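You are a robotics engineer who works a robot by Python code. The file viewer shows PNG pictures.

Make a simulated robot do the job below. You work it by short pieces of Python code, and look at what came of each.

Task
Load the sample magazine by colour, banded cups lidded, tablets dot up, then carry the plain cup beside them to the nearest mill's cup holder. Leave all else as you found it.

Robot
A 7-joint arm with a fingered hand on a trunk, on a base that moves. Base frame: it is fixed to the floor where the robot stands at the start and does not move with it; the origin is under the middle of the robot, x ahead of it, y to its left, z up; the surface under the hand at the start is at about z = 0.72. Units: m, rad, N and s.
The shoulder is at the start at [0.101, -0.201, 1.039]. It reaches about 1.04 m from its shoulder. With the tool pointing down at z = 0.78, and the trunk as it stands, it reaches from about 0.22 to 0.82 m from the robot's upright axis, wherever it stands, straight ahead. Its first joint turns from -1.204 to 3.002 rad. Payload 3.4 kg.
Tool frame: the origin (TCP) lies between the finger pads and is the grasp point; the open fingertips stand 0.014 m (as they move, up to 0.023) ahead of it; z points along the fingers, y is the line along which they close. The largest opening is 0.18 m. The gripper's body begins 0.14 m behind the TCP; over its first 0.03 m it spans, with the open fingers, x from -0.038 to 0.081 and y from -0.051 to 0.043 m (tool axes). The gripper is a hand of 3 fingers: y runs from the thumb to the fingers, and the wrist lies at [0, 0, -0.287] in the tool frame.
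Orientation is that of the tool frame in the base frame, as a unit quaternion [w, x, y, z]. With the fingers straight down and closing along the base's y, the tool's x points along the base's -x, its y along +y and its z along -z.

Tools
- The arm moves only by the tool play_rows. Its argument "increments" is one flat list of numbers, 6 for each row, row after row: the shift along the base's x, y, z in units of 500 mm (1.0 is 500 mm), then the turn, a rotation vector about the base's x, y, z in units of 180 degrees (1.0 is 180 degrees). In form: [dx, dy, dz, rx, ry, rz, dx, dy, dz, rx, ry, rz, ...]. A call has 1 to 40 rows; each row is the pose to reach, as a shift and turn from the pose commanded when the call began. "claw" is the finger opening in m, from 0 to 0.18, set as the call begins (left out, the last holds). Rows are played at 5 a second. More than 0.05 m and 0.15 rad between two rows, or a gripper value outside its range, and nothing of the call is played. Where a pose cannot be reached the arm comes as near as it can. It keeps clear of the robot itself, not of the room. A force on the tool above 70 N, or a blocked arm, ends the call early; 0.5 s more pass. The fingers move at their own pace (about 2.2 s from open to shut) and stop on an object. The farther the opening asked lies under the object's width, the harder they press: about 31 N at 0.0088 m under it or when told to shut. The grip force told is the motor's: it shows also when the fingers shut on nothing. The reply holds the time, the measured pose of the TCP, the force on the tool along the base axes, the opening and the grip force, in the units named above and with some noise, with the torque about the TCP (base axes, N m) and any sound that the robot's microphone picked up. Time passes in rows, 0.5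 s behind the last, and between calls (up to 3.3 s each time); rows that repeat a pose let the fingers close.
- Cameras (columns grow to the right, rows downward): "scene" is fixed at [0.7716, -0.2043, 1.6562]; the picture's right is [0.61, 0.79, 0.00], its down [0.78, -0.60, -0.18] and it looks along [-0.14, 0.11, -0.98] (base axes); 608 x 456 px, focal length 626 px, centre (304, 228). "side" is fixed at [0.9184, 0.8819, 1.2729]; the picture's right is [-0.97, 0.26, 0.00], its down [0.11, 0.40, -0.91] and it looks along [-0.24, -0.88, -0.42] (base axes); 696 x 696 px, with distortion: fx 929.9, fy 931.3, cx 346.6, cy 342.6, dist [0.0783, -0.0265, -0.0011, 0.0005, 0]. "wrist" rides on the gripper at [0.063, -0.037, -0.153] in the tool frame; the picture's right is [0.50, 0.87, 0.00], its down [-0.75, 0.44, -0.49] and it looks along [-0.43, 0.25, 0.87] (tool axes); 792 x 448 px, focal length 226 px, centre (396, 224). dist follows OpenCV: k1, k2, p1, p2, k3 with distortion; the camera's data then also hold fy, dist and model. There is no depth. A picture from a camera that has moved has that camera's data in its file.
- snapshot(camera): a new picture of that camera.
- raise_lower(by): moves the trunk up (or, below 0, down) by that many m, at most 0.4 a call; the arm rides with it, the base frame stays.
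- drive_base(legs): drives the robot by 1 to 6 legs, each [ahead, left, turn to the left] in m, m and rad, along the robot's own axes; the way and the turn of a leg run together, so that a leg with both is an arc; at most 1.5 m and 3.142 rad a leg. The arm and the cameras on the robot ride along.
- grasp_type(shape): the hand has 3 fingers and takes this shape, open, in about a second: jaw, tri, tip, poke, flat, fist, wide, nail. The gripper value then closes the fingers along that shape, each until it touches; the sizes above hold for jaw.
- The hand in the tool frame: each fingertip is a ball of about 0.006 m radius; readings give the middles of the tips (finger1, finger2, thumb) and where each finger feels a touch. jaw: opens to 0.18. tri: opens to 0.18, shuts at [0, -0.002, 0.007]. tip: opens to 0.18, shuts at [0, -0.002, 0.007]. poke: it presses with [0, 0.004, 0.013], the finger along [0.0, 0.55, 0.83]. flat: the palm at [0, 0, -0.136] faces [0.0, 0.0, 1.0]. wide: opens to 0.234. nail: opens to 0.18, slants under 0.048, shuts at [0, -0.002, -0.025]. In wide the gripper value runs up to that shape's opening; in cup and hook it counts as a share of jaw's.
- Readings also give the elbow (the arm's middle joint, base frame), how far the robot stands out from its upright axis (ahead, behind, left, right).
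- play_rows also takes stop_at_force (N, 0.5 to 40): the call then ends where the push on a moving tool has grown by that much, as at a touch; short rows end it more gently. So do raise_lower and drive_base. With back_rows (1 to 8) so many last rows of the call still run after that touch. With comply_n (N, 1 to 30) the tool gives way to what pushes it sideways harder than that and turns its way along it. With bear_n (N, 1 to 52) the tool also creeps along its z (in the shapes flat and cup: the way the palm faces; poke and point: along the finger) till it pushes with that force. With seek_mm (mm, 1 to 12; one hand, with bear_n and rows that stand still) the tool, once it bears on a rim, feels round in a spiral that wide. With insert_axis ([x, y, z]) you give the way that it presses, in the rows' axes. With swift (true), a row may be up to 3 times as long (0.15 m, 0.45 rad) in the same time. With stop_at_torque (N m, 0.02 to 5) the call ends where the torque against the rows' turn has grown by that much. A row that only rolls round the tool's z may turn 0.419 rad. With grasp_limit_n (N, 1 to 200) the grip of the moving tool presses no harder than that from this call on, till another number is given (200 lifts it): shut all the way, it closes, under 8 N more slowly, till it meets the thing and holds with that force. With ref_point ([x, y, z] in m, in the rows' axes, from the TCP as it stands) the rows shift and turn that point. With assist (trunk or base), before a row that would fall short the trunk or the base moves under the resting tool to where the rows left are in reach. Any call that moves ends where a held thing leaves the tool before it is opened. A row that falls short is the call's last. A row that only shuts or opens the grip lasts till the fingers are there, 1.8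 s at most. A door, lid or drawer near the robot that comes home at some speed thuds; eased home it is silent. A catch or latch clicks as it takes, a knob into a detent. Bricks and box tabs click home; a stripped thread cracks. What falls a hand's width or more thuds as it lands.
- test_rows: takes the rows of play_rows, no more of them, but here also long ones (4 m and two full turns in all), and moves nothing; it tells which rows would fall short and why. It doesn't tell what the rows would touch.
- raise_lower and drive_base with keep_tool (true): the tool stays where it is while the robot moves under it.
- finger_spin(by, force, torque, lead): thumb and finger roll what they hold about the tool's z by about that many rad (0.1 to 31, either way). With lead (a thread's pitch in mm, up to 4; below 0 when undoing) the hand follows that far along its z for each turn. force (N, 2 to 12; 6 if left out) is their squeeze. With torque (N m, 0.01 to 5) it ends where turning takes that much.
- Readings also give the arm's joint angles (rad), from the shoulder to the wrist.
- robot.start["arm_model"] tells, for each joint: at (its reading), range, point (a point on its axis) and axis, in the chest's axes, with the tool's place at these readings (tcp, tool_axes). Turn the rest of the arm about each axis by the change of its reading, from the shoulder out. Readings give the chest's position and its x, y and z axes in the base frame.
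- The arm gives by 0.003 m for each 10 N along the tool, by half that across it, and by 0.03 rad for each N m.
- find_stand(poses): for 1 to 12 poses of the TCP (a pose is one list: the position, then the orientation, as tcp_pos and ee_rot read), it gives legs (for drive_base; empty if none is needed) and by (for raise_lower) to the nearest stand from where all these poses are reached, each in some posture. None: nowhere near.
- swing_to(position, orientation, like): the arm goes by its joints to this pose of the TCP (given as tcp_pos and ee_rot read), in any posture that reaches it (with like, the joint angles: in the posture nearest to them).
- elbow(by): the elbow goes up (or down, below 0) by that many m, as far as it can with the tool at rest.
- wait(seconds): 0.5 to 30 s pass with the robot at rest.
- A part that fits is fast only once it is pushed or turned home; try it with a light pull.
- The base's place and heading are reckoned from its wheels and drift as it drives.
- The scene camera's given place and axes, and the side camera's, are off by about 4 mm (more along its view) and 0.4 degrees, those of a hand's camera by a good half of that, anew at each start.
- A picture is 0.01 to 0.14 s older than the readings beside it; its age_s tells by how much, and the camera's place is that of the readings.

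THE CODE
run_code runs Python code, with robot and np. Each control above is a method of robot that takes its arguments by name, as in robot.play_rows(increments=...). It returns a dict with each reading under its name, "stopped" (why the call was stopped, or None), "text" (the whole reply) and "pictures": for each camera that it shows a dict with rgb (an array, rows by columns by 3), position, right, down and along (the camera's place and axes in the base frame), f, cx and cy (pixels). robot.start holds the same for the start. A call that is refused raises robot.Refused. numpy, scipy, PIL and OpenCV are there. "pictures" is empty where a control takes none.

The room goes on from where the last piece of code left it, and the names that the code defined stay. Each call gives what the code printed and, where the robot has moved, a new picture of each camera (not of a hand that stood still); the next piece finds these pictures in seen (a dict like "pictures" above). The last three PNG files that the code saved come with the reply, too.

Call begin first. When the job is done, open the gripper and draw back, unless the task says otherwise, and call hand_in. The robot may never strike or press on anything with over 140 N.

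Request:
begin()

```text
The code runs in /workdir/runs/start0.
t: 0.0
tcp_pos: [0.3817, -0.2254, 0.8901]
ee_rot: [0.0, -0.001, 1.0, 0.0]
force: [-0.8, 0.2, -0.3]
ft_torque: [0.0, 0.01, 0.0]
finger_gap: 0.18
gripper_force: 0.1
shape: jaw
fingertips: [[0.0826, 0.0476, 0.0066], [-0.083, 0.0484, 0.0068], [-0.0004, -0.0959, 0.0067]]
joint angles: [1.658, 1.093, -0.892, 2.276, -1.295, 2.016, 2.784]
elbow: [0.3022, -0.5291, 1.0192]
trunk travel left (down, up): [-0.15, 0.392]
robot x, y, heading: [-0.0021, -0.0021, 0.002]
stands out: [0.495, 0.256, 0.239, 0.617]
chest position: [0.0862, -0.0043, 1.043]
chest axes: [[0.9611, 0.0013, -0.2762], [0.0, 1.0, 0.0049], [0.2762, -0.0047, 0.9611]]
at 0 s; pictures: scene, wrist, side
```

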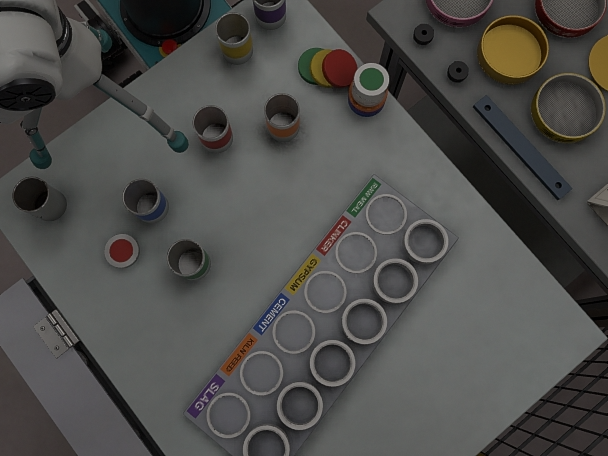

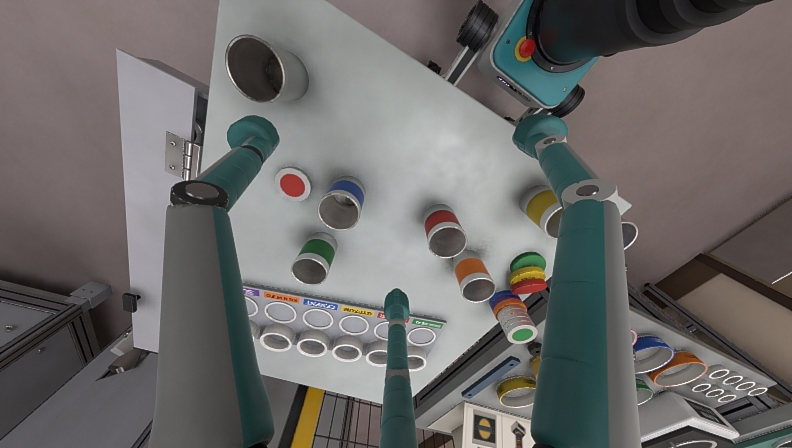

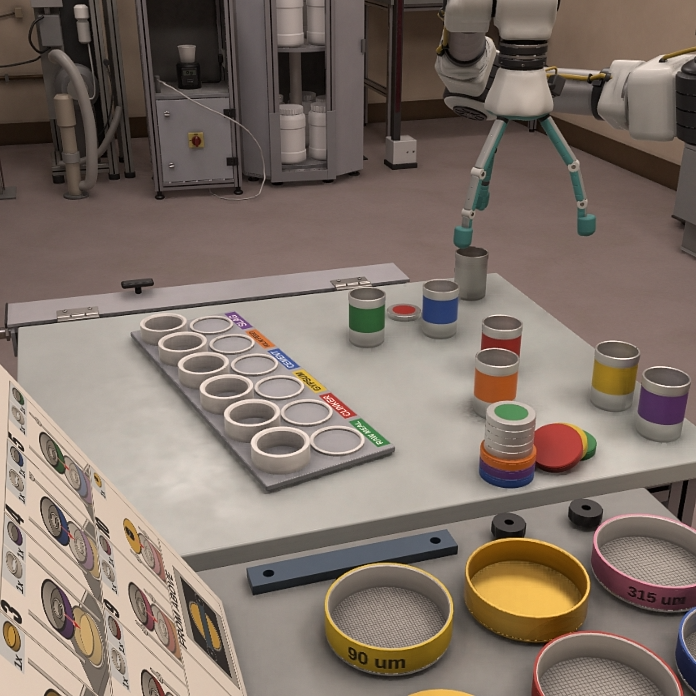

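```python
from PIL import Image
import cv2, os
print(os.getcwd())
S=robot.start
print({k:v for k,v in S.items() if k not in('pictures','text')})
for k,p in S['pictures'].items():
    print(k,{a:b for a,b in p.items() if a!='rgb'})
def crop(p,box,s,name,gain=1.0):
    im=p['rgb'] if isinstance(p,dict) else p
    x0,y0,x1,y1=box
    c=im[y0:y1,x0:x1].astype(np.float32)*gain
    c=cv2.resize(np.clip(c,0,255).astype(np.uint8),None,fx=s,fy=s,interpolation=cv2.INTER_CUBIC)
    Image.fromarray(c).save(name)
P0=S['pictures']
crop(P0['scene'],(0,0,608,456),2.5,'a.png',1.6)
crop(P0['side'],(320,230,696,510),4,'b.png',1.2)
crop(P0['side'],(100,270,420,510),4,'c.png',1.2)
```

```text
/workdir/runs/start0
{'stopped': None, 't': 0.0, 'tcp_pos': [0.3817, -0.2254, 0.8901], 'ee_rot': [0.0, -0.001, 1.0, 0.0], 'force': [-0.8, 0.2, -0.3], 'ft_torque': [0.0, 0.01, 0.0], 'finger_gap': 0.18, 'gripper_force': 0.1, 'shape': 'jaw', 'fingertips': [[0.0826, 0.0476, 0.0066], [-0.083, 0.0484, 0.0068], [-0.0004, -0.0959, 0.0067]], 'joint angles': [1.658, 1.093, -0.892, 2.276, -1.295, 2.016, 2.784], 'elbow': [0.3022, -0.5291, 1.0192], 'trunk travel left (down, up)': [-0.15, 0.392], 'robot x, y, heading': [-0.0021, -0.0021, 0.002], 'stands out': [0.495, 0.256, 0.239, 0.617], 'chest position': [0.0862, -0.0043, 1.043], 'chest axes': [[0.9611, 0.0013, -0.2762], [0.0, 1.0, 0.0049], [0.2762, -0.0047, 0.9611]], 'arm_model': {'at': [1.65771, 1.09275, -0.89134, 2.27539, -1.29591, 2.01533, 2.78432], 'range': [[-1.15192, 2.96706], [-0.40143, 2.56563], [-2.56563, 2.56563], [0.03491, 2.51327], [-2.86234, 2.86234], [-2.00713, 2.00713], [-3.00197, 3.00197]], 'point': [[0.0156, -0.121, 0.0004], [0.0155, -0.1959, 0.0007], [0.0683, -0.2985, 0.006], [0.2116, -0.5262, 0.0404], [0.257, -0.4438, 0.1119], [0.2421, -0.2154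, 0.2135], [0.2574, -0.2159, 0.1607]], 'axis': [[-0.0013, -1.0, 0.0047], [0.0907, -0.0048, -0.9959], [0.457, -0.8883, 0.0459], [-0.6265, -0.2848, 0.7255], [0.1851, 0.8498, 0.4935], [-0.8987, 0.3495, -0.2647], [0.2793, -0.0092, -0.9602]], 'slides': [False, False, False, False, False, False, False], 'tcp': [0.3223, -0.218, -0.0622], 'tool_axes': [[-0.9602, -0.0003, -0.2793], [0.0023, 1.0, -0.0089], [0.2793, -0.0092, -0.9602]]}}
scene {'position': array([ 0.7716, -0.2043,  1.6562]), 'right': array([0.6101, 0.7924, 0.    ]), 'down': array([ 0.7795, -0.6001, -0.1795]), 'along': array([-0.1423,  0.1095, -0.9837]), 'f': 626.4, 'cx': 304.0, 'cy': 228.0, 'age_s': 0.101}
wrist {'position': array([ 0.3178, -0.2629,  1.0449]), 'right': array([-5.014e-01,  8.652e-01, -4.000e-04]), 'down': array([0.7533, 0.4368, 0.4917]), 'along': array([ 0.4257,  0.2462, -0.8707]), 'f': 225.8, 'cx': 396.0, 'cy': 224.0, 'age_s': 0.095}
side {'position': array([0.9184, 0.8819, 1.2729]), 'right': array([-0.9655,  0.2604,  0.    ]), 'down': array([ 0.1085,  0.4021, -0.9092]), 'along': array([-0.2368, -0.8778, -0.4165]), 'f': 929.9, 'cx': 346.6, 'cy': 342.6, 'fy': 931.3, 'dist': array([ 0.0783, -0.0265, -0.0011,  0.0005,  0.    ]), 'model': 'radial', 'age_s': 0.116}
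at 0 s; pictures: a.png, b.png, c.png
```

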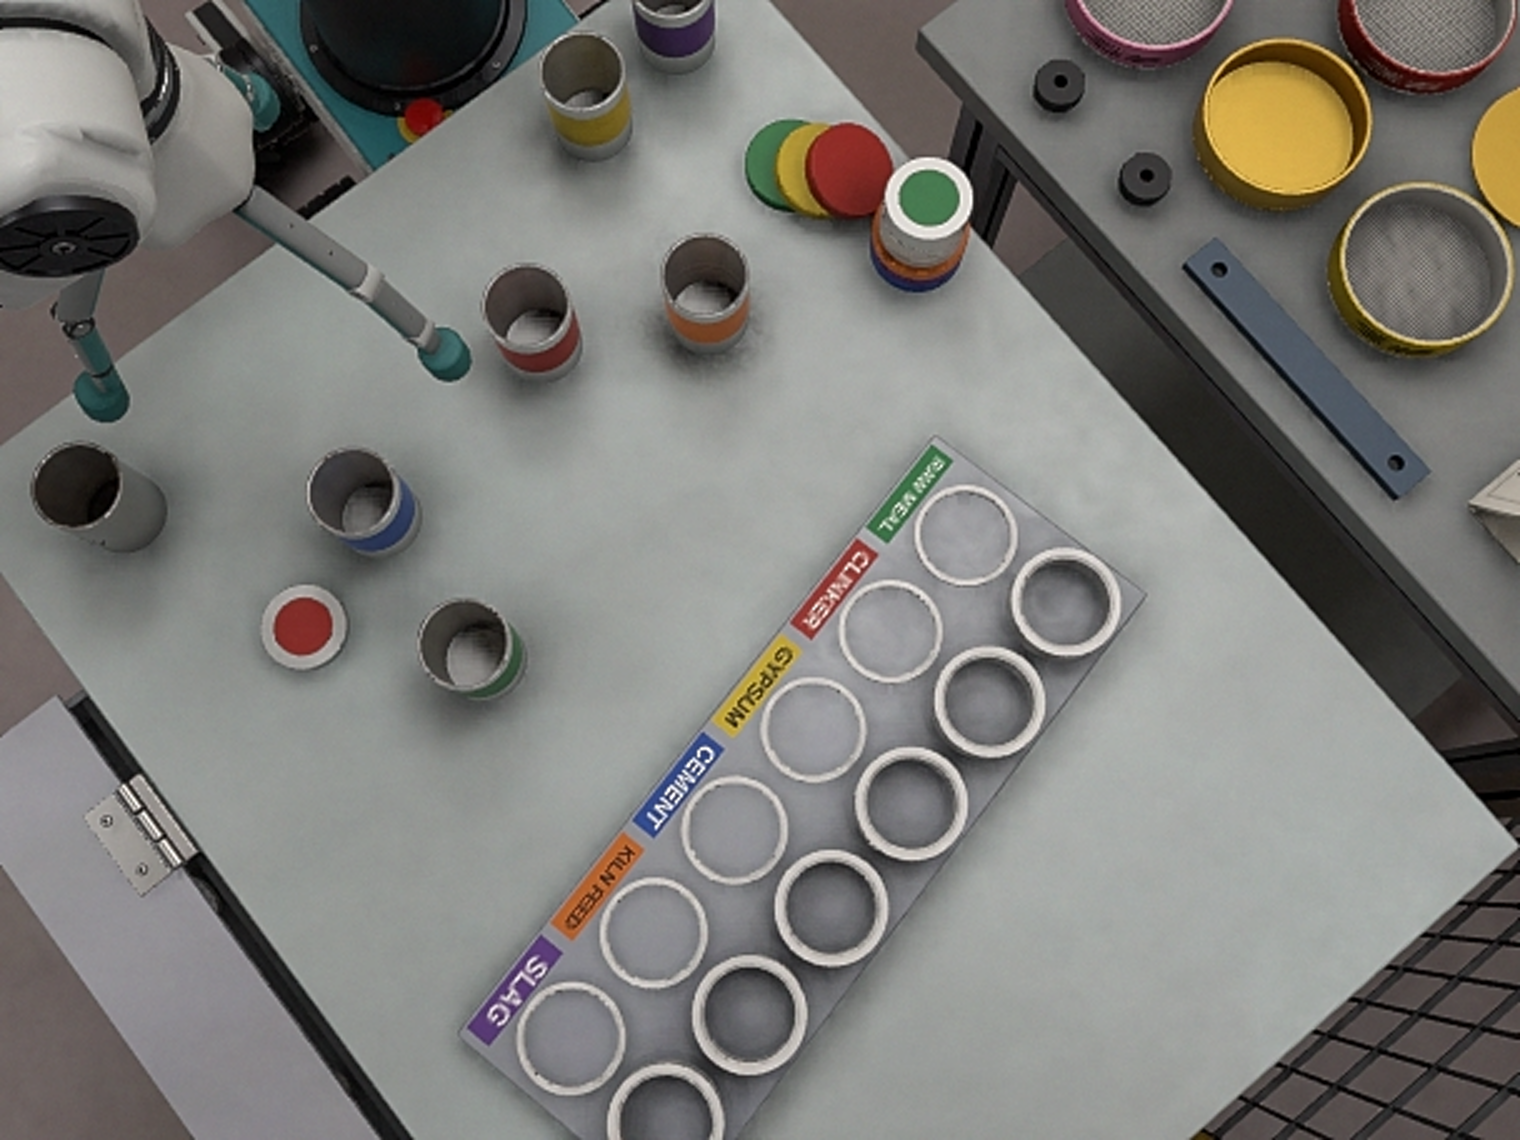

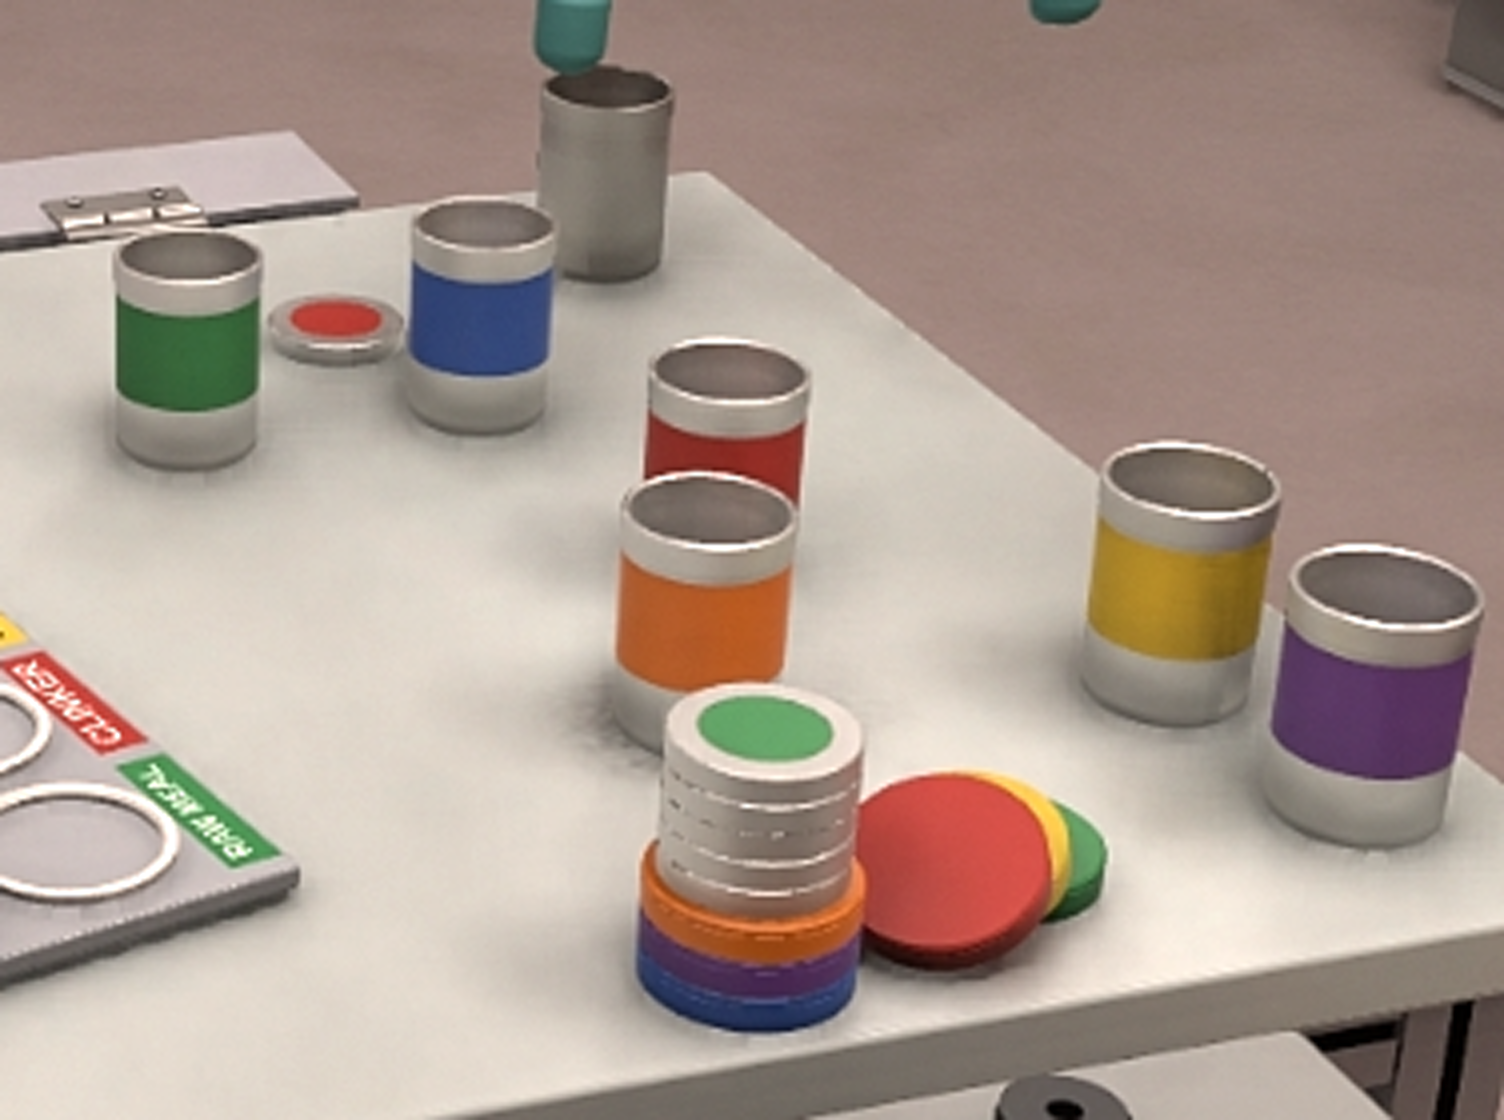

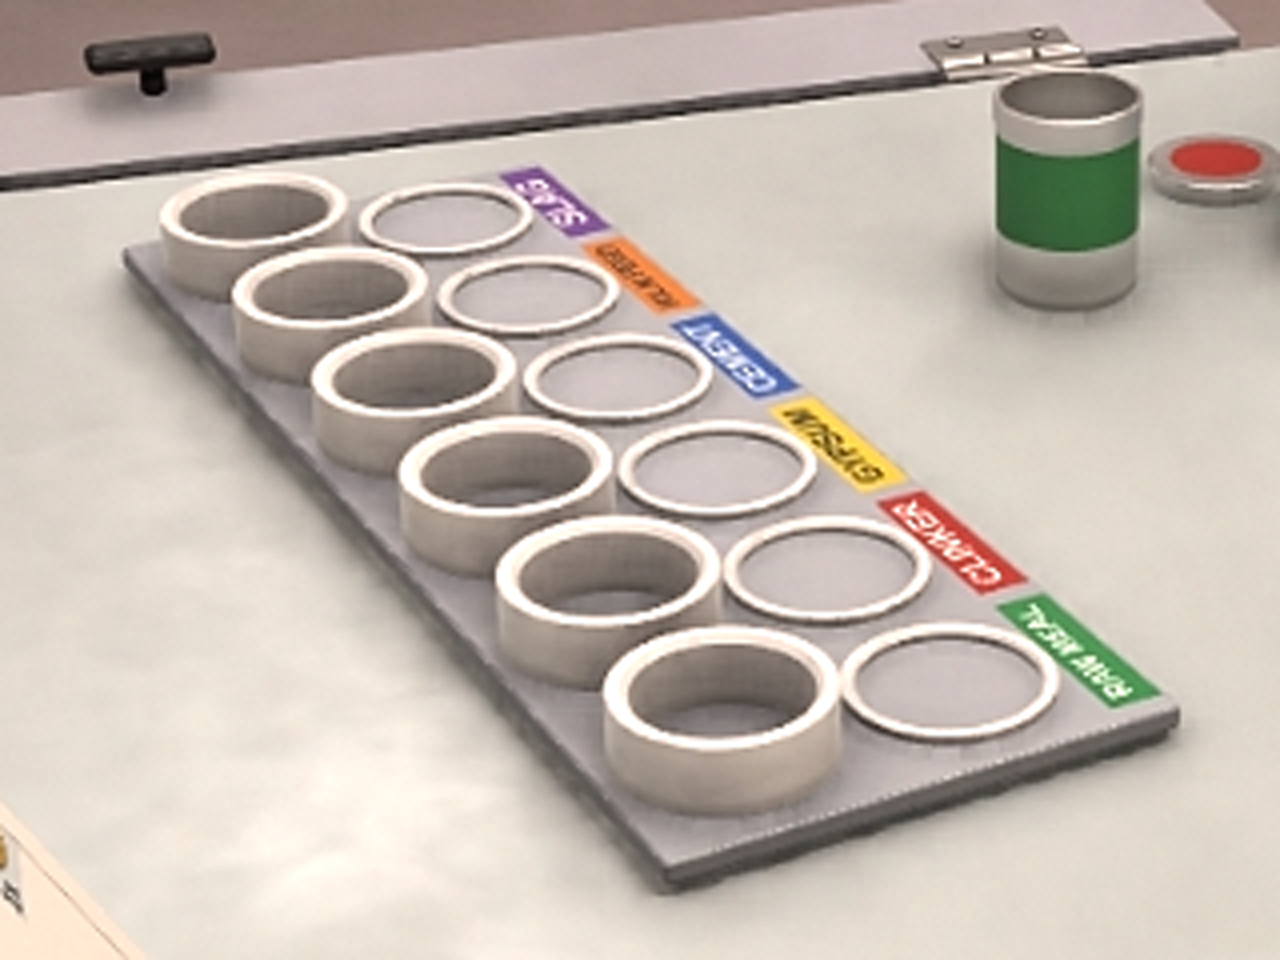

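```python
from scipy.spatial.transform import Rotation as Rot
from scipy.optimize import least_squares
np.set_printoptions(precision=4,suppress=True,linewidth=160)
def camR(p): return np.array([p['right'],p['down'],p['along']],float)
def ray(p,uv):
    u,v=uv
    if 'dist' in p:
        K=np.array([[p['f'],0,p['cx']],[0,p['fy'],p['cy']],[0,0,1]])
        x,y=cv2.undistortPoints(np.array([[[u,v]]],float),K,np.array(p['dist'],float))[0,0]
    else:
        x,y=(u-p['cx'])/p['f'],(v-p['cy'])/p['f']
    d=camR(p).T@np.array([x,y,1.]); return d/np.linalg.norm(d)
def proj(p,X):
    X=np.atleast_2d(np.array(X,float)); c=(X-np.array(p['position']))@camR(p).T
    x=c[:,0]/c[:,2]; y=c[:,1]/c[:,2]
    if 'dist' in p:
        k1,k2,p1,p2,k3=p['dist']; r2=x*x+y*y; f=1+k1*r2+k2*r2*r2+k3*r2**3
        x,y=x*f+2*p1*x*y+p2*(r2+2*x*x), y*f+p1*(r2+2*y*y)+2*p2*x*y
    return np.c_[p['cx']+p['f']*x,p['cy']+p.get('fy',p['f'])*y]
def onz(p,uv,z):
    d=ray(p,uv); o=np.array(p['position']); return o+d*(z-o[2])/d[2]
def tri(obs):
    A=np.zeros((3,3));b=np.zeros(3)
    for p,uv in obs:
        d=ray(p,uv);M=np.eye(3)-np.outer(d,d);A+=M;b+=M@np.array(p['position'])
    X=np.linalg.solve(A,b)
    return X,[np.round(proj(p,X)[0]-np.array(uv),1) for p,uv in obs]
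sc=P0['scene'];sd=P0['side'];wr=P0['wrist']
def A(u,v): return ((u+.5)/2.5-.5,(v+.5)/2.5-.5)
def B(u,v): return (320+(u+.5)/4-.5,230+(v+.5)/4-.5)
def C(u,v): return (100+(u+.5)/4-.5,270+(v+.5)/4-.5)
pts={'green':(A(465,648),B(188,255)),'blue':(A(353,493),B(484,223)),'red':(A(527,306),B(730,369)),'orange':(A(705,274),B(710,508)),
'yellow':(A(583,71),B(1190,478)),'plain':(A(77,485),B(607,89)),'redtab':(A(303,626),B(336,319)),'greentab':(A(929,197),B(765,728)),
'redlid':(A(850,168),B(950,858)),
'pG':(A(1066,601),C(721,686)),'pR':(A(990,701),C(608,570)),'pY':(A(912,803),C(506,466)),'pB':(A(831,907),C(414,372)),'pO':(A(749,1014),C(330,289)),
'tG':(A(966,535),C(950,679)),'tR':(A(891,631),C(827,567)),'tY':(A(813,729),C(717,467)),'tB':(A(734,829),C(618,376)),'tO':(A(654,932),C(527,294)),'tP':(A(571,1038),C(446,218)),
'cornerG':(A(935,436),C(1180,707)),'cornerG2':(A(1146,595),C(665,866)),'tablecorner':(A(1516,850),None)}
for k,(a,b) in pts.items():
    if b is None: print(k,onz(sc,a,.72));continue
    print(k,*tri([(sc,a),(sd,b)]))
crop(wr,(0,0,792,448),2,'a.png',1.1)
crop(sd,(0,0,696,260),2.3,'b.png',1.3)
crop(sd,(0,350,348,696),3,'c.png',1.0)
```

```text
green [ 0.5816 -0.2643  0.8001] [array([-0.4, -0.7]), array([-0.7,  0.2])]
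blue [ 0.4732 -0.263   0.8015] [array([-0.2, -0.3]), array([-0.2,  0.1])]
red [ 0.4433 -0.1209  0.8013] [array([-0.3, -0.6]), array([-0.6,  0.2])]
orange [ 0.49   -0.0284  0.8007] [array([-0.2, -0.5]), array([-0.6,  0.2])]
yellow [ 0.3457 -0.0091  0.8014] [array([-0.3, -0.8]), array([-0.9,  0.4])]
plain [ 0.3772 -0.383   0.8026] [array([0.3, 0.7]), array([ 0.8, -0.2])]
redtab [ 0.5005 -0.3372  0.7386] [array([0.1, 0.3]), array([ 0.5, -0.1])]
greentab [0.5321 0.1026 0.8027] [array([-0.3, -0.8]), array([-1. ,  0.3])]
redlid [0.4717 0.0952 0.7498] [array([-0.5, -1.4]), array([-1.9,  0.6])]
pG [0.7629 0.0253 0.7588] [array([-0.4, -0.7]), array([-1. ,  0.1])]
pR [ 0.7812 -0.0464  0.7588] [array([-0.4, -0.7]), array([-0.9,  0.1])]
pY [ 0.7995 -0.118   0.7589] [array([-0.3, -0.5]), array([-0.6,  0.1])]
pB [ 0.8175 -0.1901  0.7589] [array([-0.1, -0.1]), array([-0.1,  0. ])]
pO [ 0.8359 -0.2619  0.7582] [array([0.1, 0.1]), array([0.2, 0. ])]
tG [0.6952 0.0082 0.7406] [array([-0.5, -0.9]), array([-1.3,  0.2])]
tR [ 0.7137 -0.0634  0.7409] [array([-0.3, -0.6]), array([-0.8,  0.1])]
tY [ 0.7318 -0.1354  0.7407] [array([-0.2, -0.3]), array([-0.3,  0.1])]
tB [ 0.7499 -0.207   0.7409] [array([0., 0.]), array([0.1, 0. ])]
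tO [ 0.7684 -0.2784  0.741 ] [array([0.1, 0.3]), array([0.4, 0. ])]
tP [ 0.7865 -0.3504  0.7412] [array([0.1, 0.3]), array([0.4, 0. ])]
cornerG [0.6356 0.0329 0.7365] [array([-0.5, -1. ]), array([-1.4,  0.3])]
cornerG2 [0.7884 0.0715 0.7353] [array([-0.6, -1.1]), array([-1.7,  0.2])]
tablecorner [1.0398 0.1502 0.72  ]
at 0 s; pictures: a.png, b.png, c.png
```

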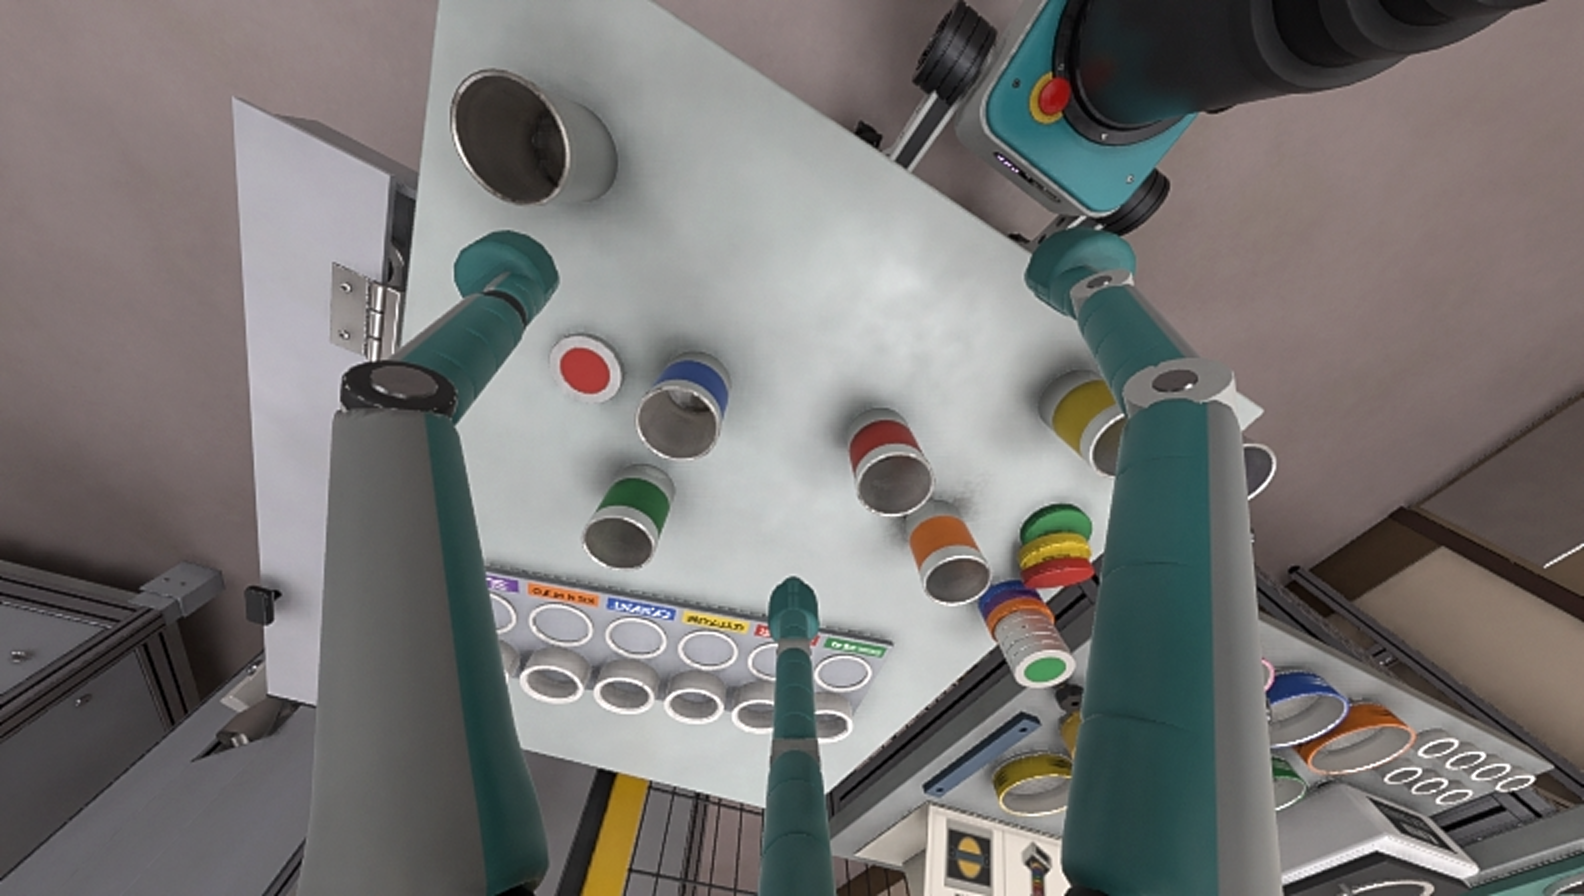

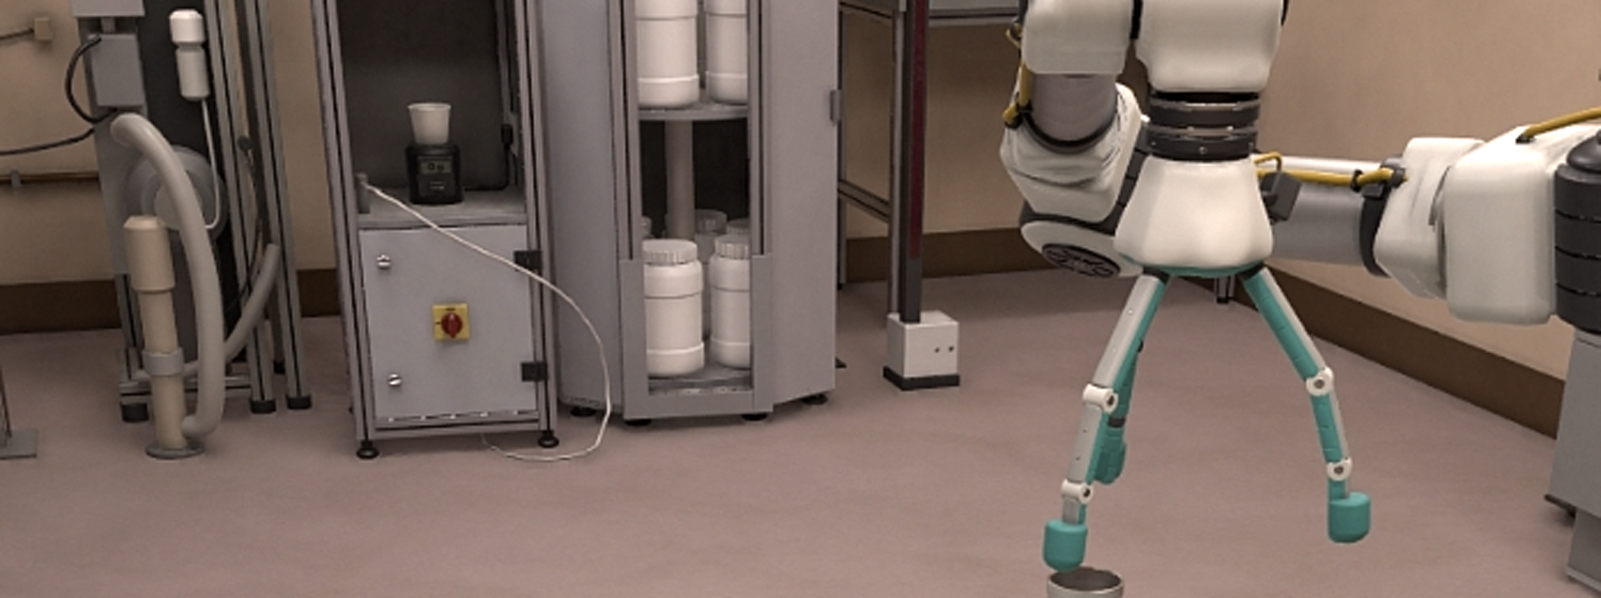

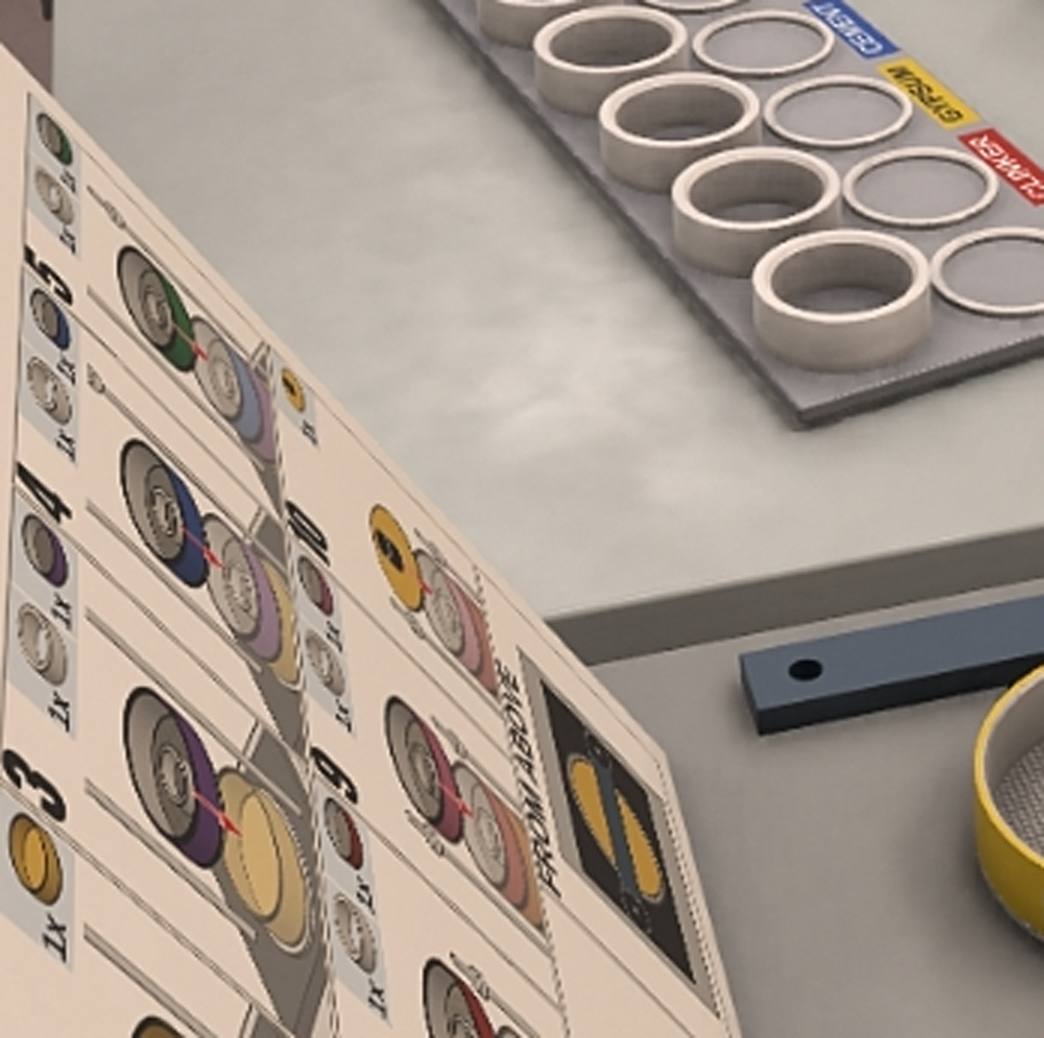

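```python
def q2R(q): return Rot.from_quat([q[1],q[2],q[3],q[0]])
def R2q(r):
    x,y,z,w=r.as_quat(); return [float(w),float(x),float(y),float(z)]
RD=Rot.from_matrix(np.diag([-1.,1,-1]))
def down(yaw_deg): return Rot.from_euler('z',yaw_deg,degrees=True)*RD
last=dict(S)
def upd(r):
    global last
    last=r; return r
def pose(): return np.array(last['tcp_pos'],float), q2R(last['ee_rot'])
def yaw_of(R): return np.degrees((R*RD.inv()).as_rotvec())
for name,pp in [('pP',(0.854,-0.334,0.79)),('pP hi',(0.854,-0.334,0.86)),('pO',(0.836,-0.262,0.86)),('pG',(0.763,0.025,0.86)),('purple',(0.35,0.06,0.79)),('stack',(0.532,0.103,0.8))]:
    for yw in (-60,0,60,120):
        print(name,yw,robot.find_stand(poses=[list(pp)+R2q(down(yw))]).get('text'))
for sh in ['tri','tip','nail','jaw']:
    r=upd(robot.grasp_type(shape=sh))
    r=upd(robot.play_rows(increments=[0]*6,claw=0.06))
    print(sh,r['finger_gap'],r['fingertips'])
print(r['text']); print(r.keys())
```

```text
pP -60 legs: [[0.075, -0.45, 0.0], [0.0, 0.0, 0.524]]
by: -0.1
pP 0 legs: [[0.075, -0.45, 0.0], [0.0, 0.0, 0.524]]
by: -0.1
pP 60 legs: [[0.075, -0.45, 0.0], [0.0, 0.0, 0.524]]
by: -0.1
pP 120 legs: [[0.075, -0.45, 0.0], [0.0, 0.0, 0.524]]
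by: -0.1
pP hi -60 legs: [[0.15, -0.525, 0.0], [0.0, 0.0, 0.524]]
by: -0.1
pP hi 0 legs: [[0.15, -0.525, 0.0], [0.0, 0.0, 0.524]]
by: -0.1
pP hi 60 legs: [[0.15, -0.525, 0.0], [0.0, 0.0, 0.524]]
by: -0.1
pP hi 120 legs: [[0.15, -0.525, 0.0], [0.0, 0.0, 0.524]]
by: -0.1
pO -60 legs: [[0.0, 0.0, 0.262]]
by: -0.1
pO 0 legs: [[0.0, 0.0, 0.262]]
by: -0.1
pO 60 legs: [[0.0, 0.0, 0.262]]
by: -0.1
pO 120 legs: [[0.0, 0.0, 0.262]]
by: -0.1
pG -60 legs: [[0.0, 0.075, 0.0], [0.0, 0.0, 0.262]]
by: -0.1
pG 0 legs: [[0.0, 0.075, 0.0], [0.0, 0.0, 0.262]]
by: -0.1
pG 60 legs: [[0.0, 0.075, 0.0], [0.0, 0.0, 0.262]]
by: -0.1
pG 120 legs: [[0.0, 0.075, 0.0], [0.0, 0.0, 0.262]]
by: -0.1
purple -60 legs: []
by: 0.0
purple 0 legs: []
by: 0.0
purple 60 legs: []
by: 0.0
purple 120 legs: []
by: 0.0
stack -60 legs: []
by: 0.0
stack 0 legs: []
by: 0.0
stack 60 legs: []
by: 0.0
stack 120 legs: []
by: 0.0
tri 0.0587 [[0.0321, 0.0181, 0.008], [-0.0308, 0.0182, 0.0079], [-0.0003, -0.0356, 0.0072]]
tip 0.0601 [[0.031, 0.0182, 0.007], [-0.0308, 0.0182, 0.007], [-0.0001, -0.0363, 0.0068]]
nail 0.0601 [[0.0308, 0.0177, -0.0085], [-0.0321, 0.0178, -0.0085], [-0.0003, -0.0361, -0.01]]
jaw 0.0601 [[0.0305, 0.018, 0.0069], [-0.0297, 0.018, 0.0067], [0.0, -0.0357, 0.0073]]
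t: 14.2
tcp_pos: [0.3799, -0.2262, 0.8921]
ee_rot: [0.0, -0.001, 1.0, 0.001]
force: [0.1, 0.4, -0.5]
mean force: [-0.02, 0.11, -0.01]
ft_torque: [0.01, 0.0, 0.0]
finger_gap: 0.0601
gripper_force: 0.0
shape: jaw
fingertips: [[0.0305, 0.018, 0.0069], [-0.0297, 0.018, 0.0067], [0.0, -0.0357, 0.0073]]
joint angles: [1.662, 1.089, -0.89, 2.278, -1.29, 2.018, 2.793]
elbow: [0.3045, -0.5268, 1.0216]
joints allow a turn about the tool's z of: [0.175, -5.76]
trunk travel left (down, up): [-0.15, 0.392]
robot x, y, heading: [-0.0021, -0.0021, 0.002]
stands out: [0.494, 0.256, 0.239, 0.616]
chest position: [0.0863, -0.0043, 1.043]
chest axes: [[0.9611, 0.0013, -0.2762], [0.0, 1.0, 0.0049], [0.2762, -0.0047, 0.9611]]
dict_keys(['stopped', 'text', 't', 'tcp_pos', 'ee_rot', 'force', 'mean force', 'ft_torque', 'finger_gap', 'gripper_force', 'shape', 'fingertips', 'joint angles', 'elbow', "joints allow a turn about the tool's z of", 'trunk travel left (down, up)', 'robot x, y, heading', 'stands out', 'chest position', 'chest axes', 'pictures'])
at 14 s; pictures: scene, wrist, side
```

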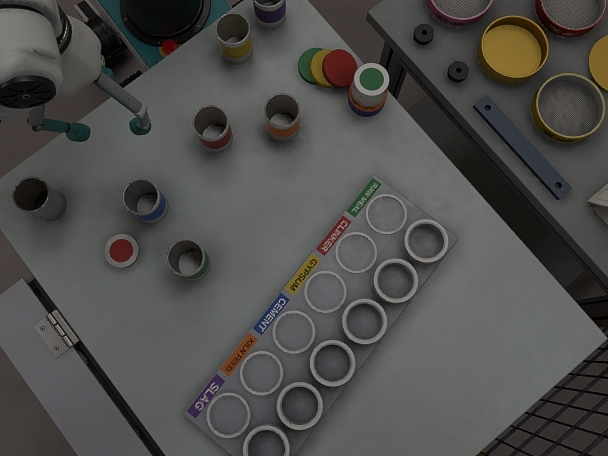

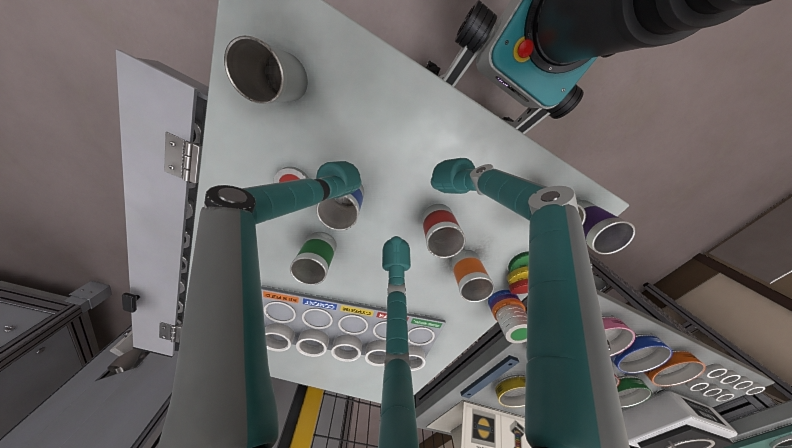

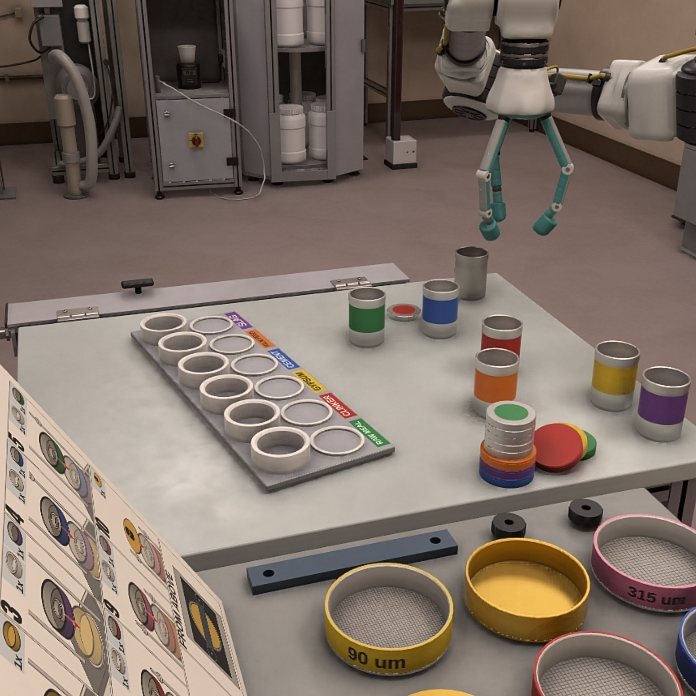

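```python
for uv in [(0,445),(300,228),(630,0),(775,0),(1000,262),(1516,850),(1190,1138),(0,550),(85,690),(410,1138)]:
    print(uv,onz(sc,A(*uv),0.728))
print('corner',onz(sd,B(708,173),0.728))
w=seen['wrist']
print('corner wrist',onz(w,(629,205),0.728))
crop(seen['side'],(440,80,620,260),7,'a.png',1.2)
crop(w,(380,0,660,200),5,'b.png',1.5)
crop(seen['scene'],(0,0,260,160),5,'c.png',2.5)
print(tri([(seen['scene'],A(423,116)),(w,(525,48))]))
```

```text
(0, 445) [ 0.2916 -0.4219  0.728 ]
(300, 228) [ 0.2876 -0.1967  0.728 ]
(630, 0) [0.2891 0.0606 0.728 ]
(775, 0) [0.3462 0.1347 0.728 ]
(1000, 262) [0.5731 0.1372 0.728 ]
(1516, 850) [1.0375 0.1472 0.728 ]
(1190, 1138) [ 1.0436 -0.1075  0.728 ]
(0, 550) [ 0.3469 -0.4573  0.728 ]
(85, 690) [ 0.4494 -0.4631  0.728 ]
(410, 1138) [ 0.7746 -0.4569  0.728 ]
corner [ 0.2929 -0.4714  0.728 ]
corner wrist [0.2619 0.1262 0.728 ]
(array([ 0.0774, -0.0456,  0.3717]), [array([-0.1, -2.3]), array([-2.3,  0.9])])
at 14 s; pictures: a.png, b.png, c.png
```

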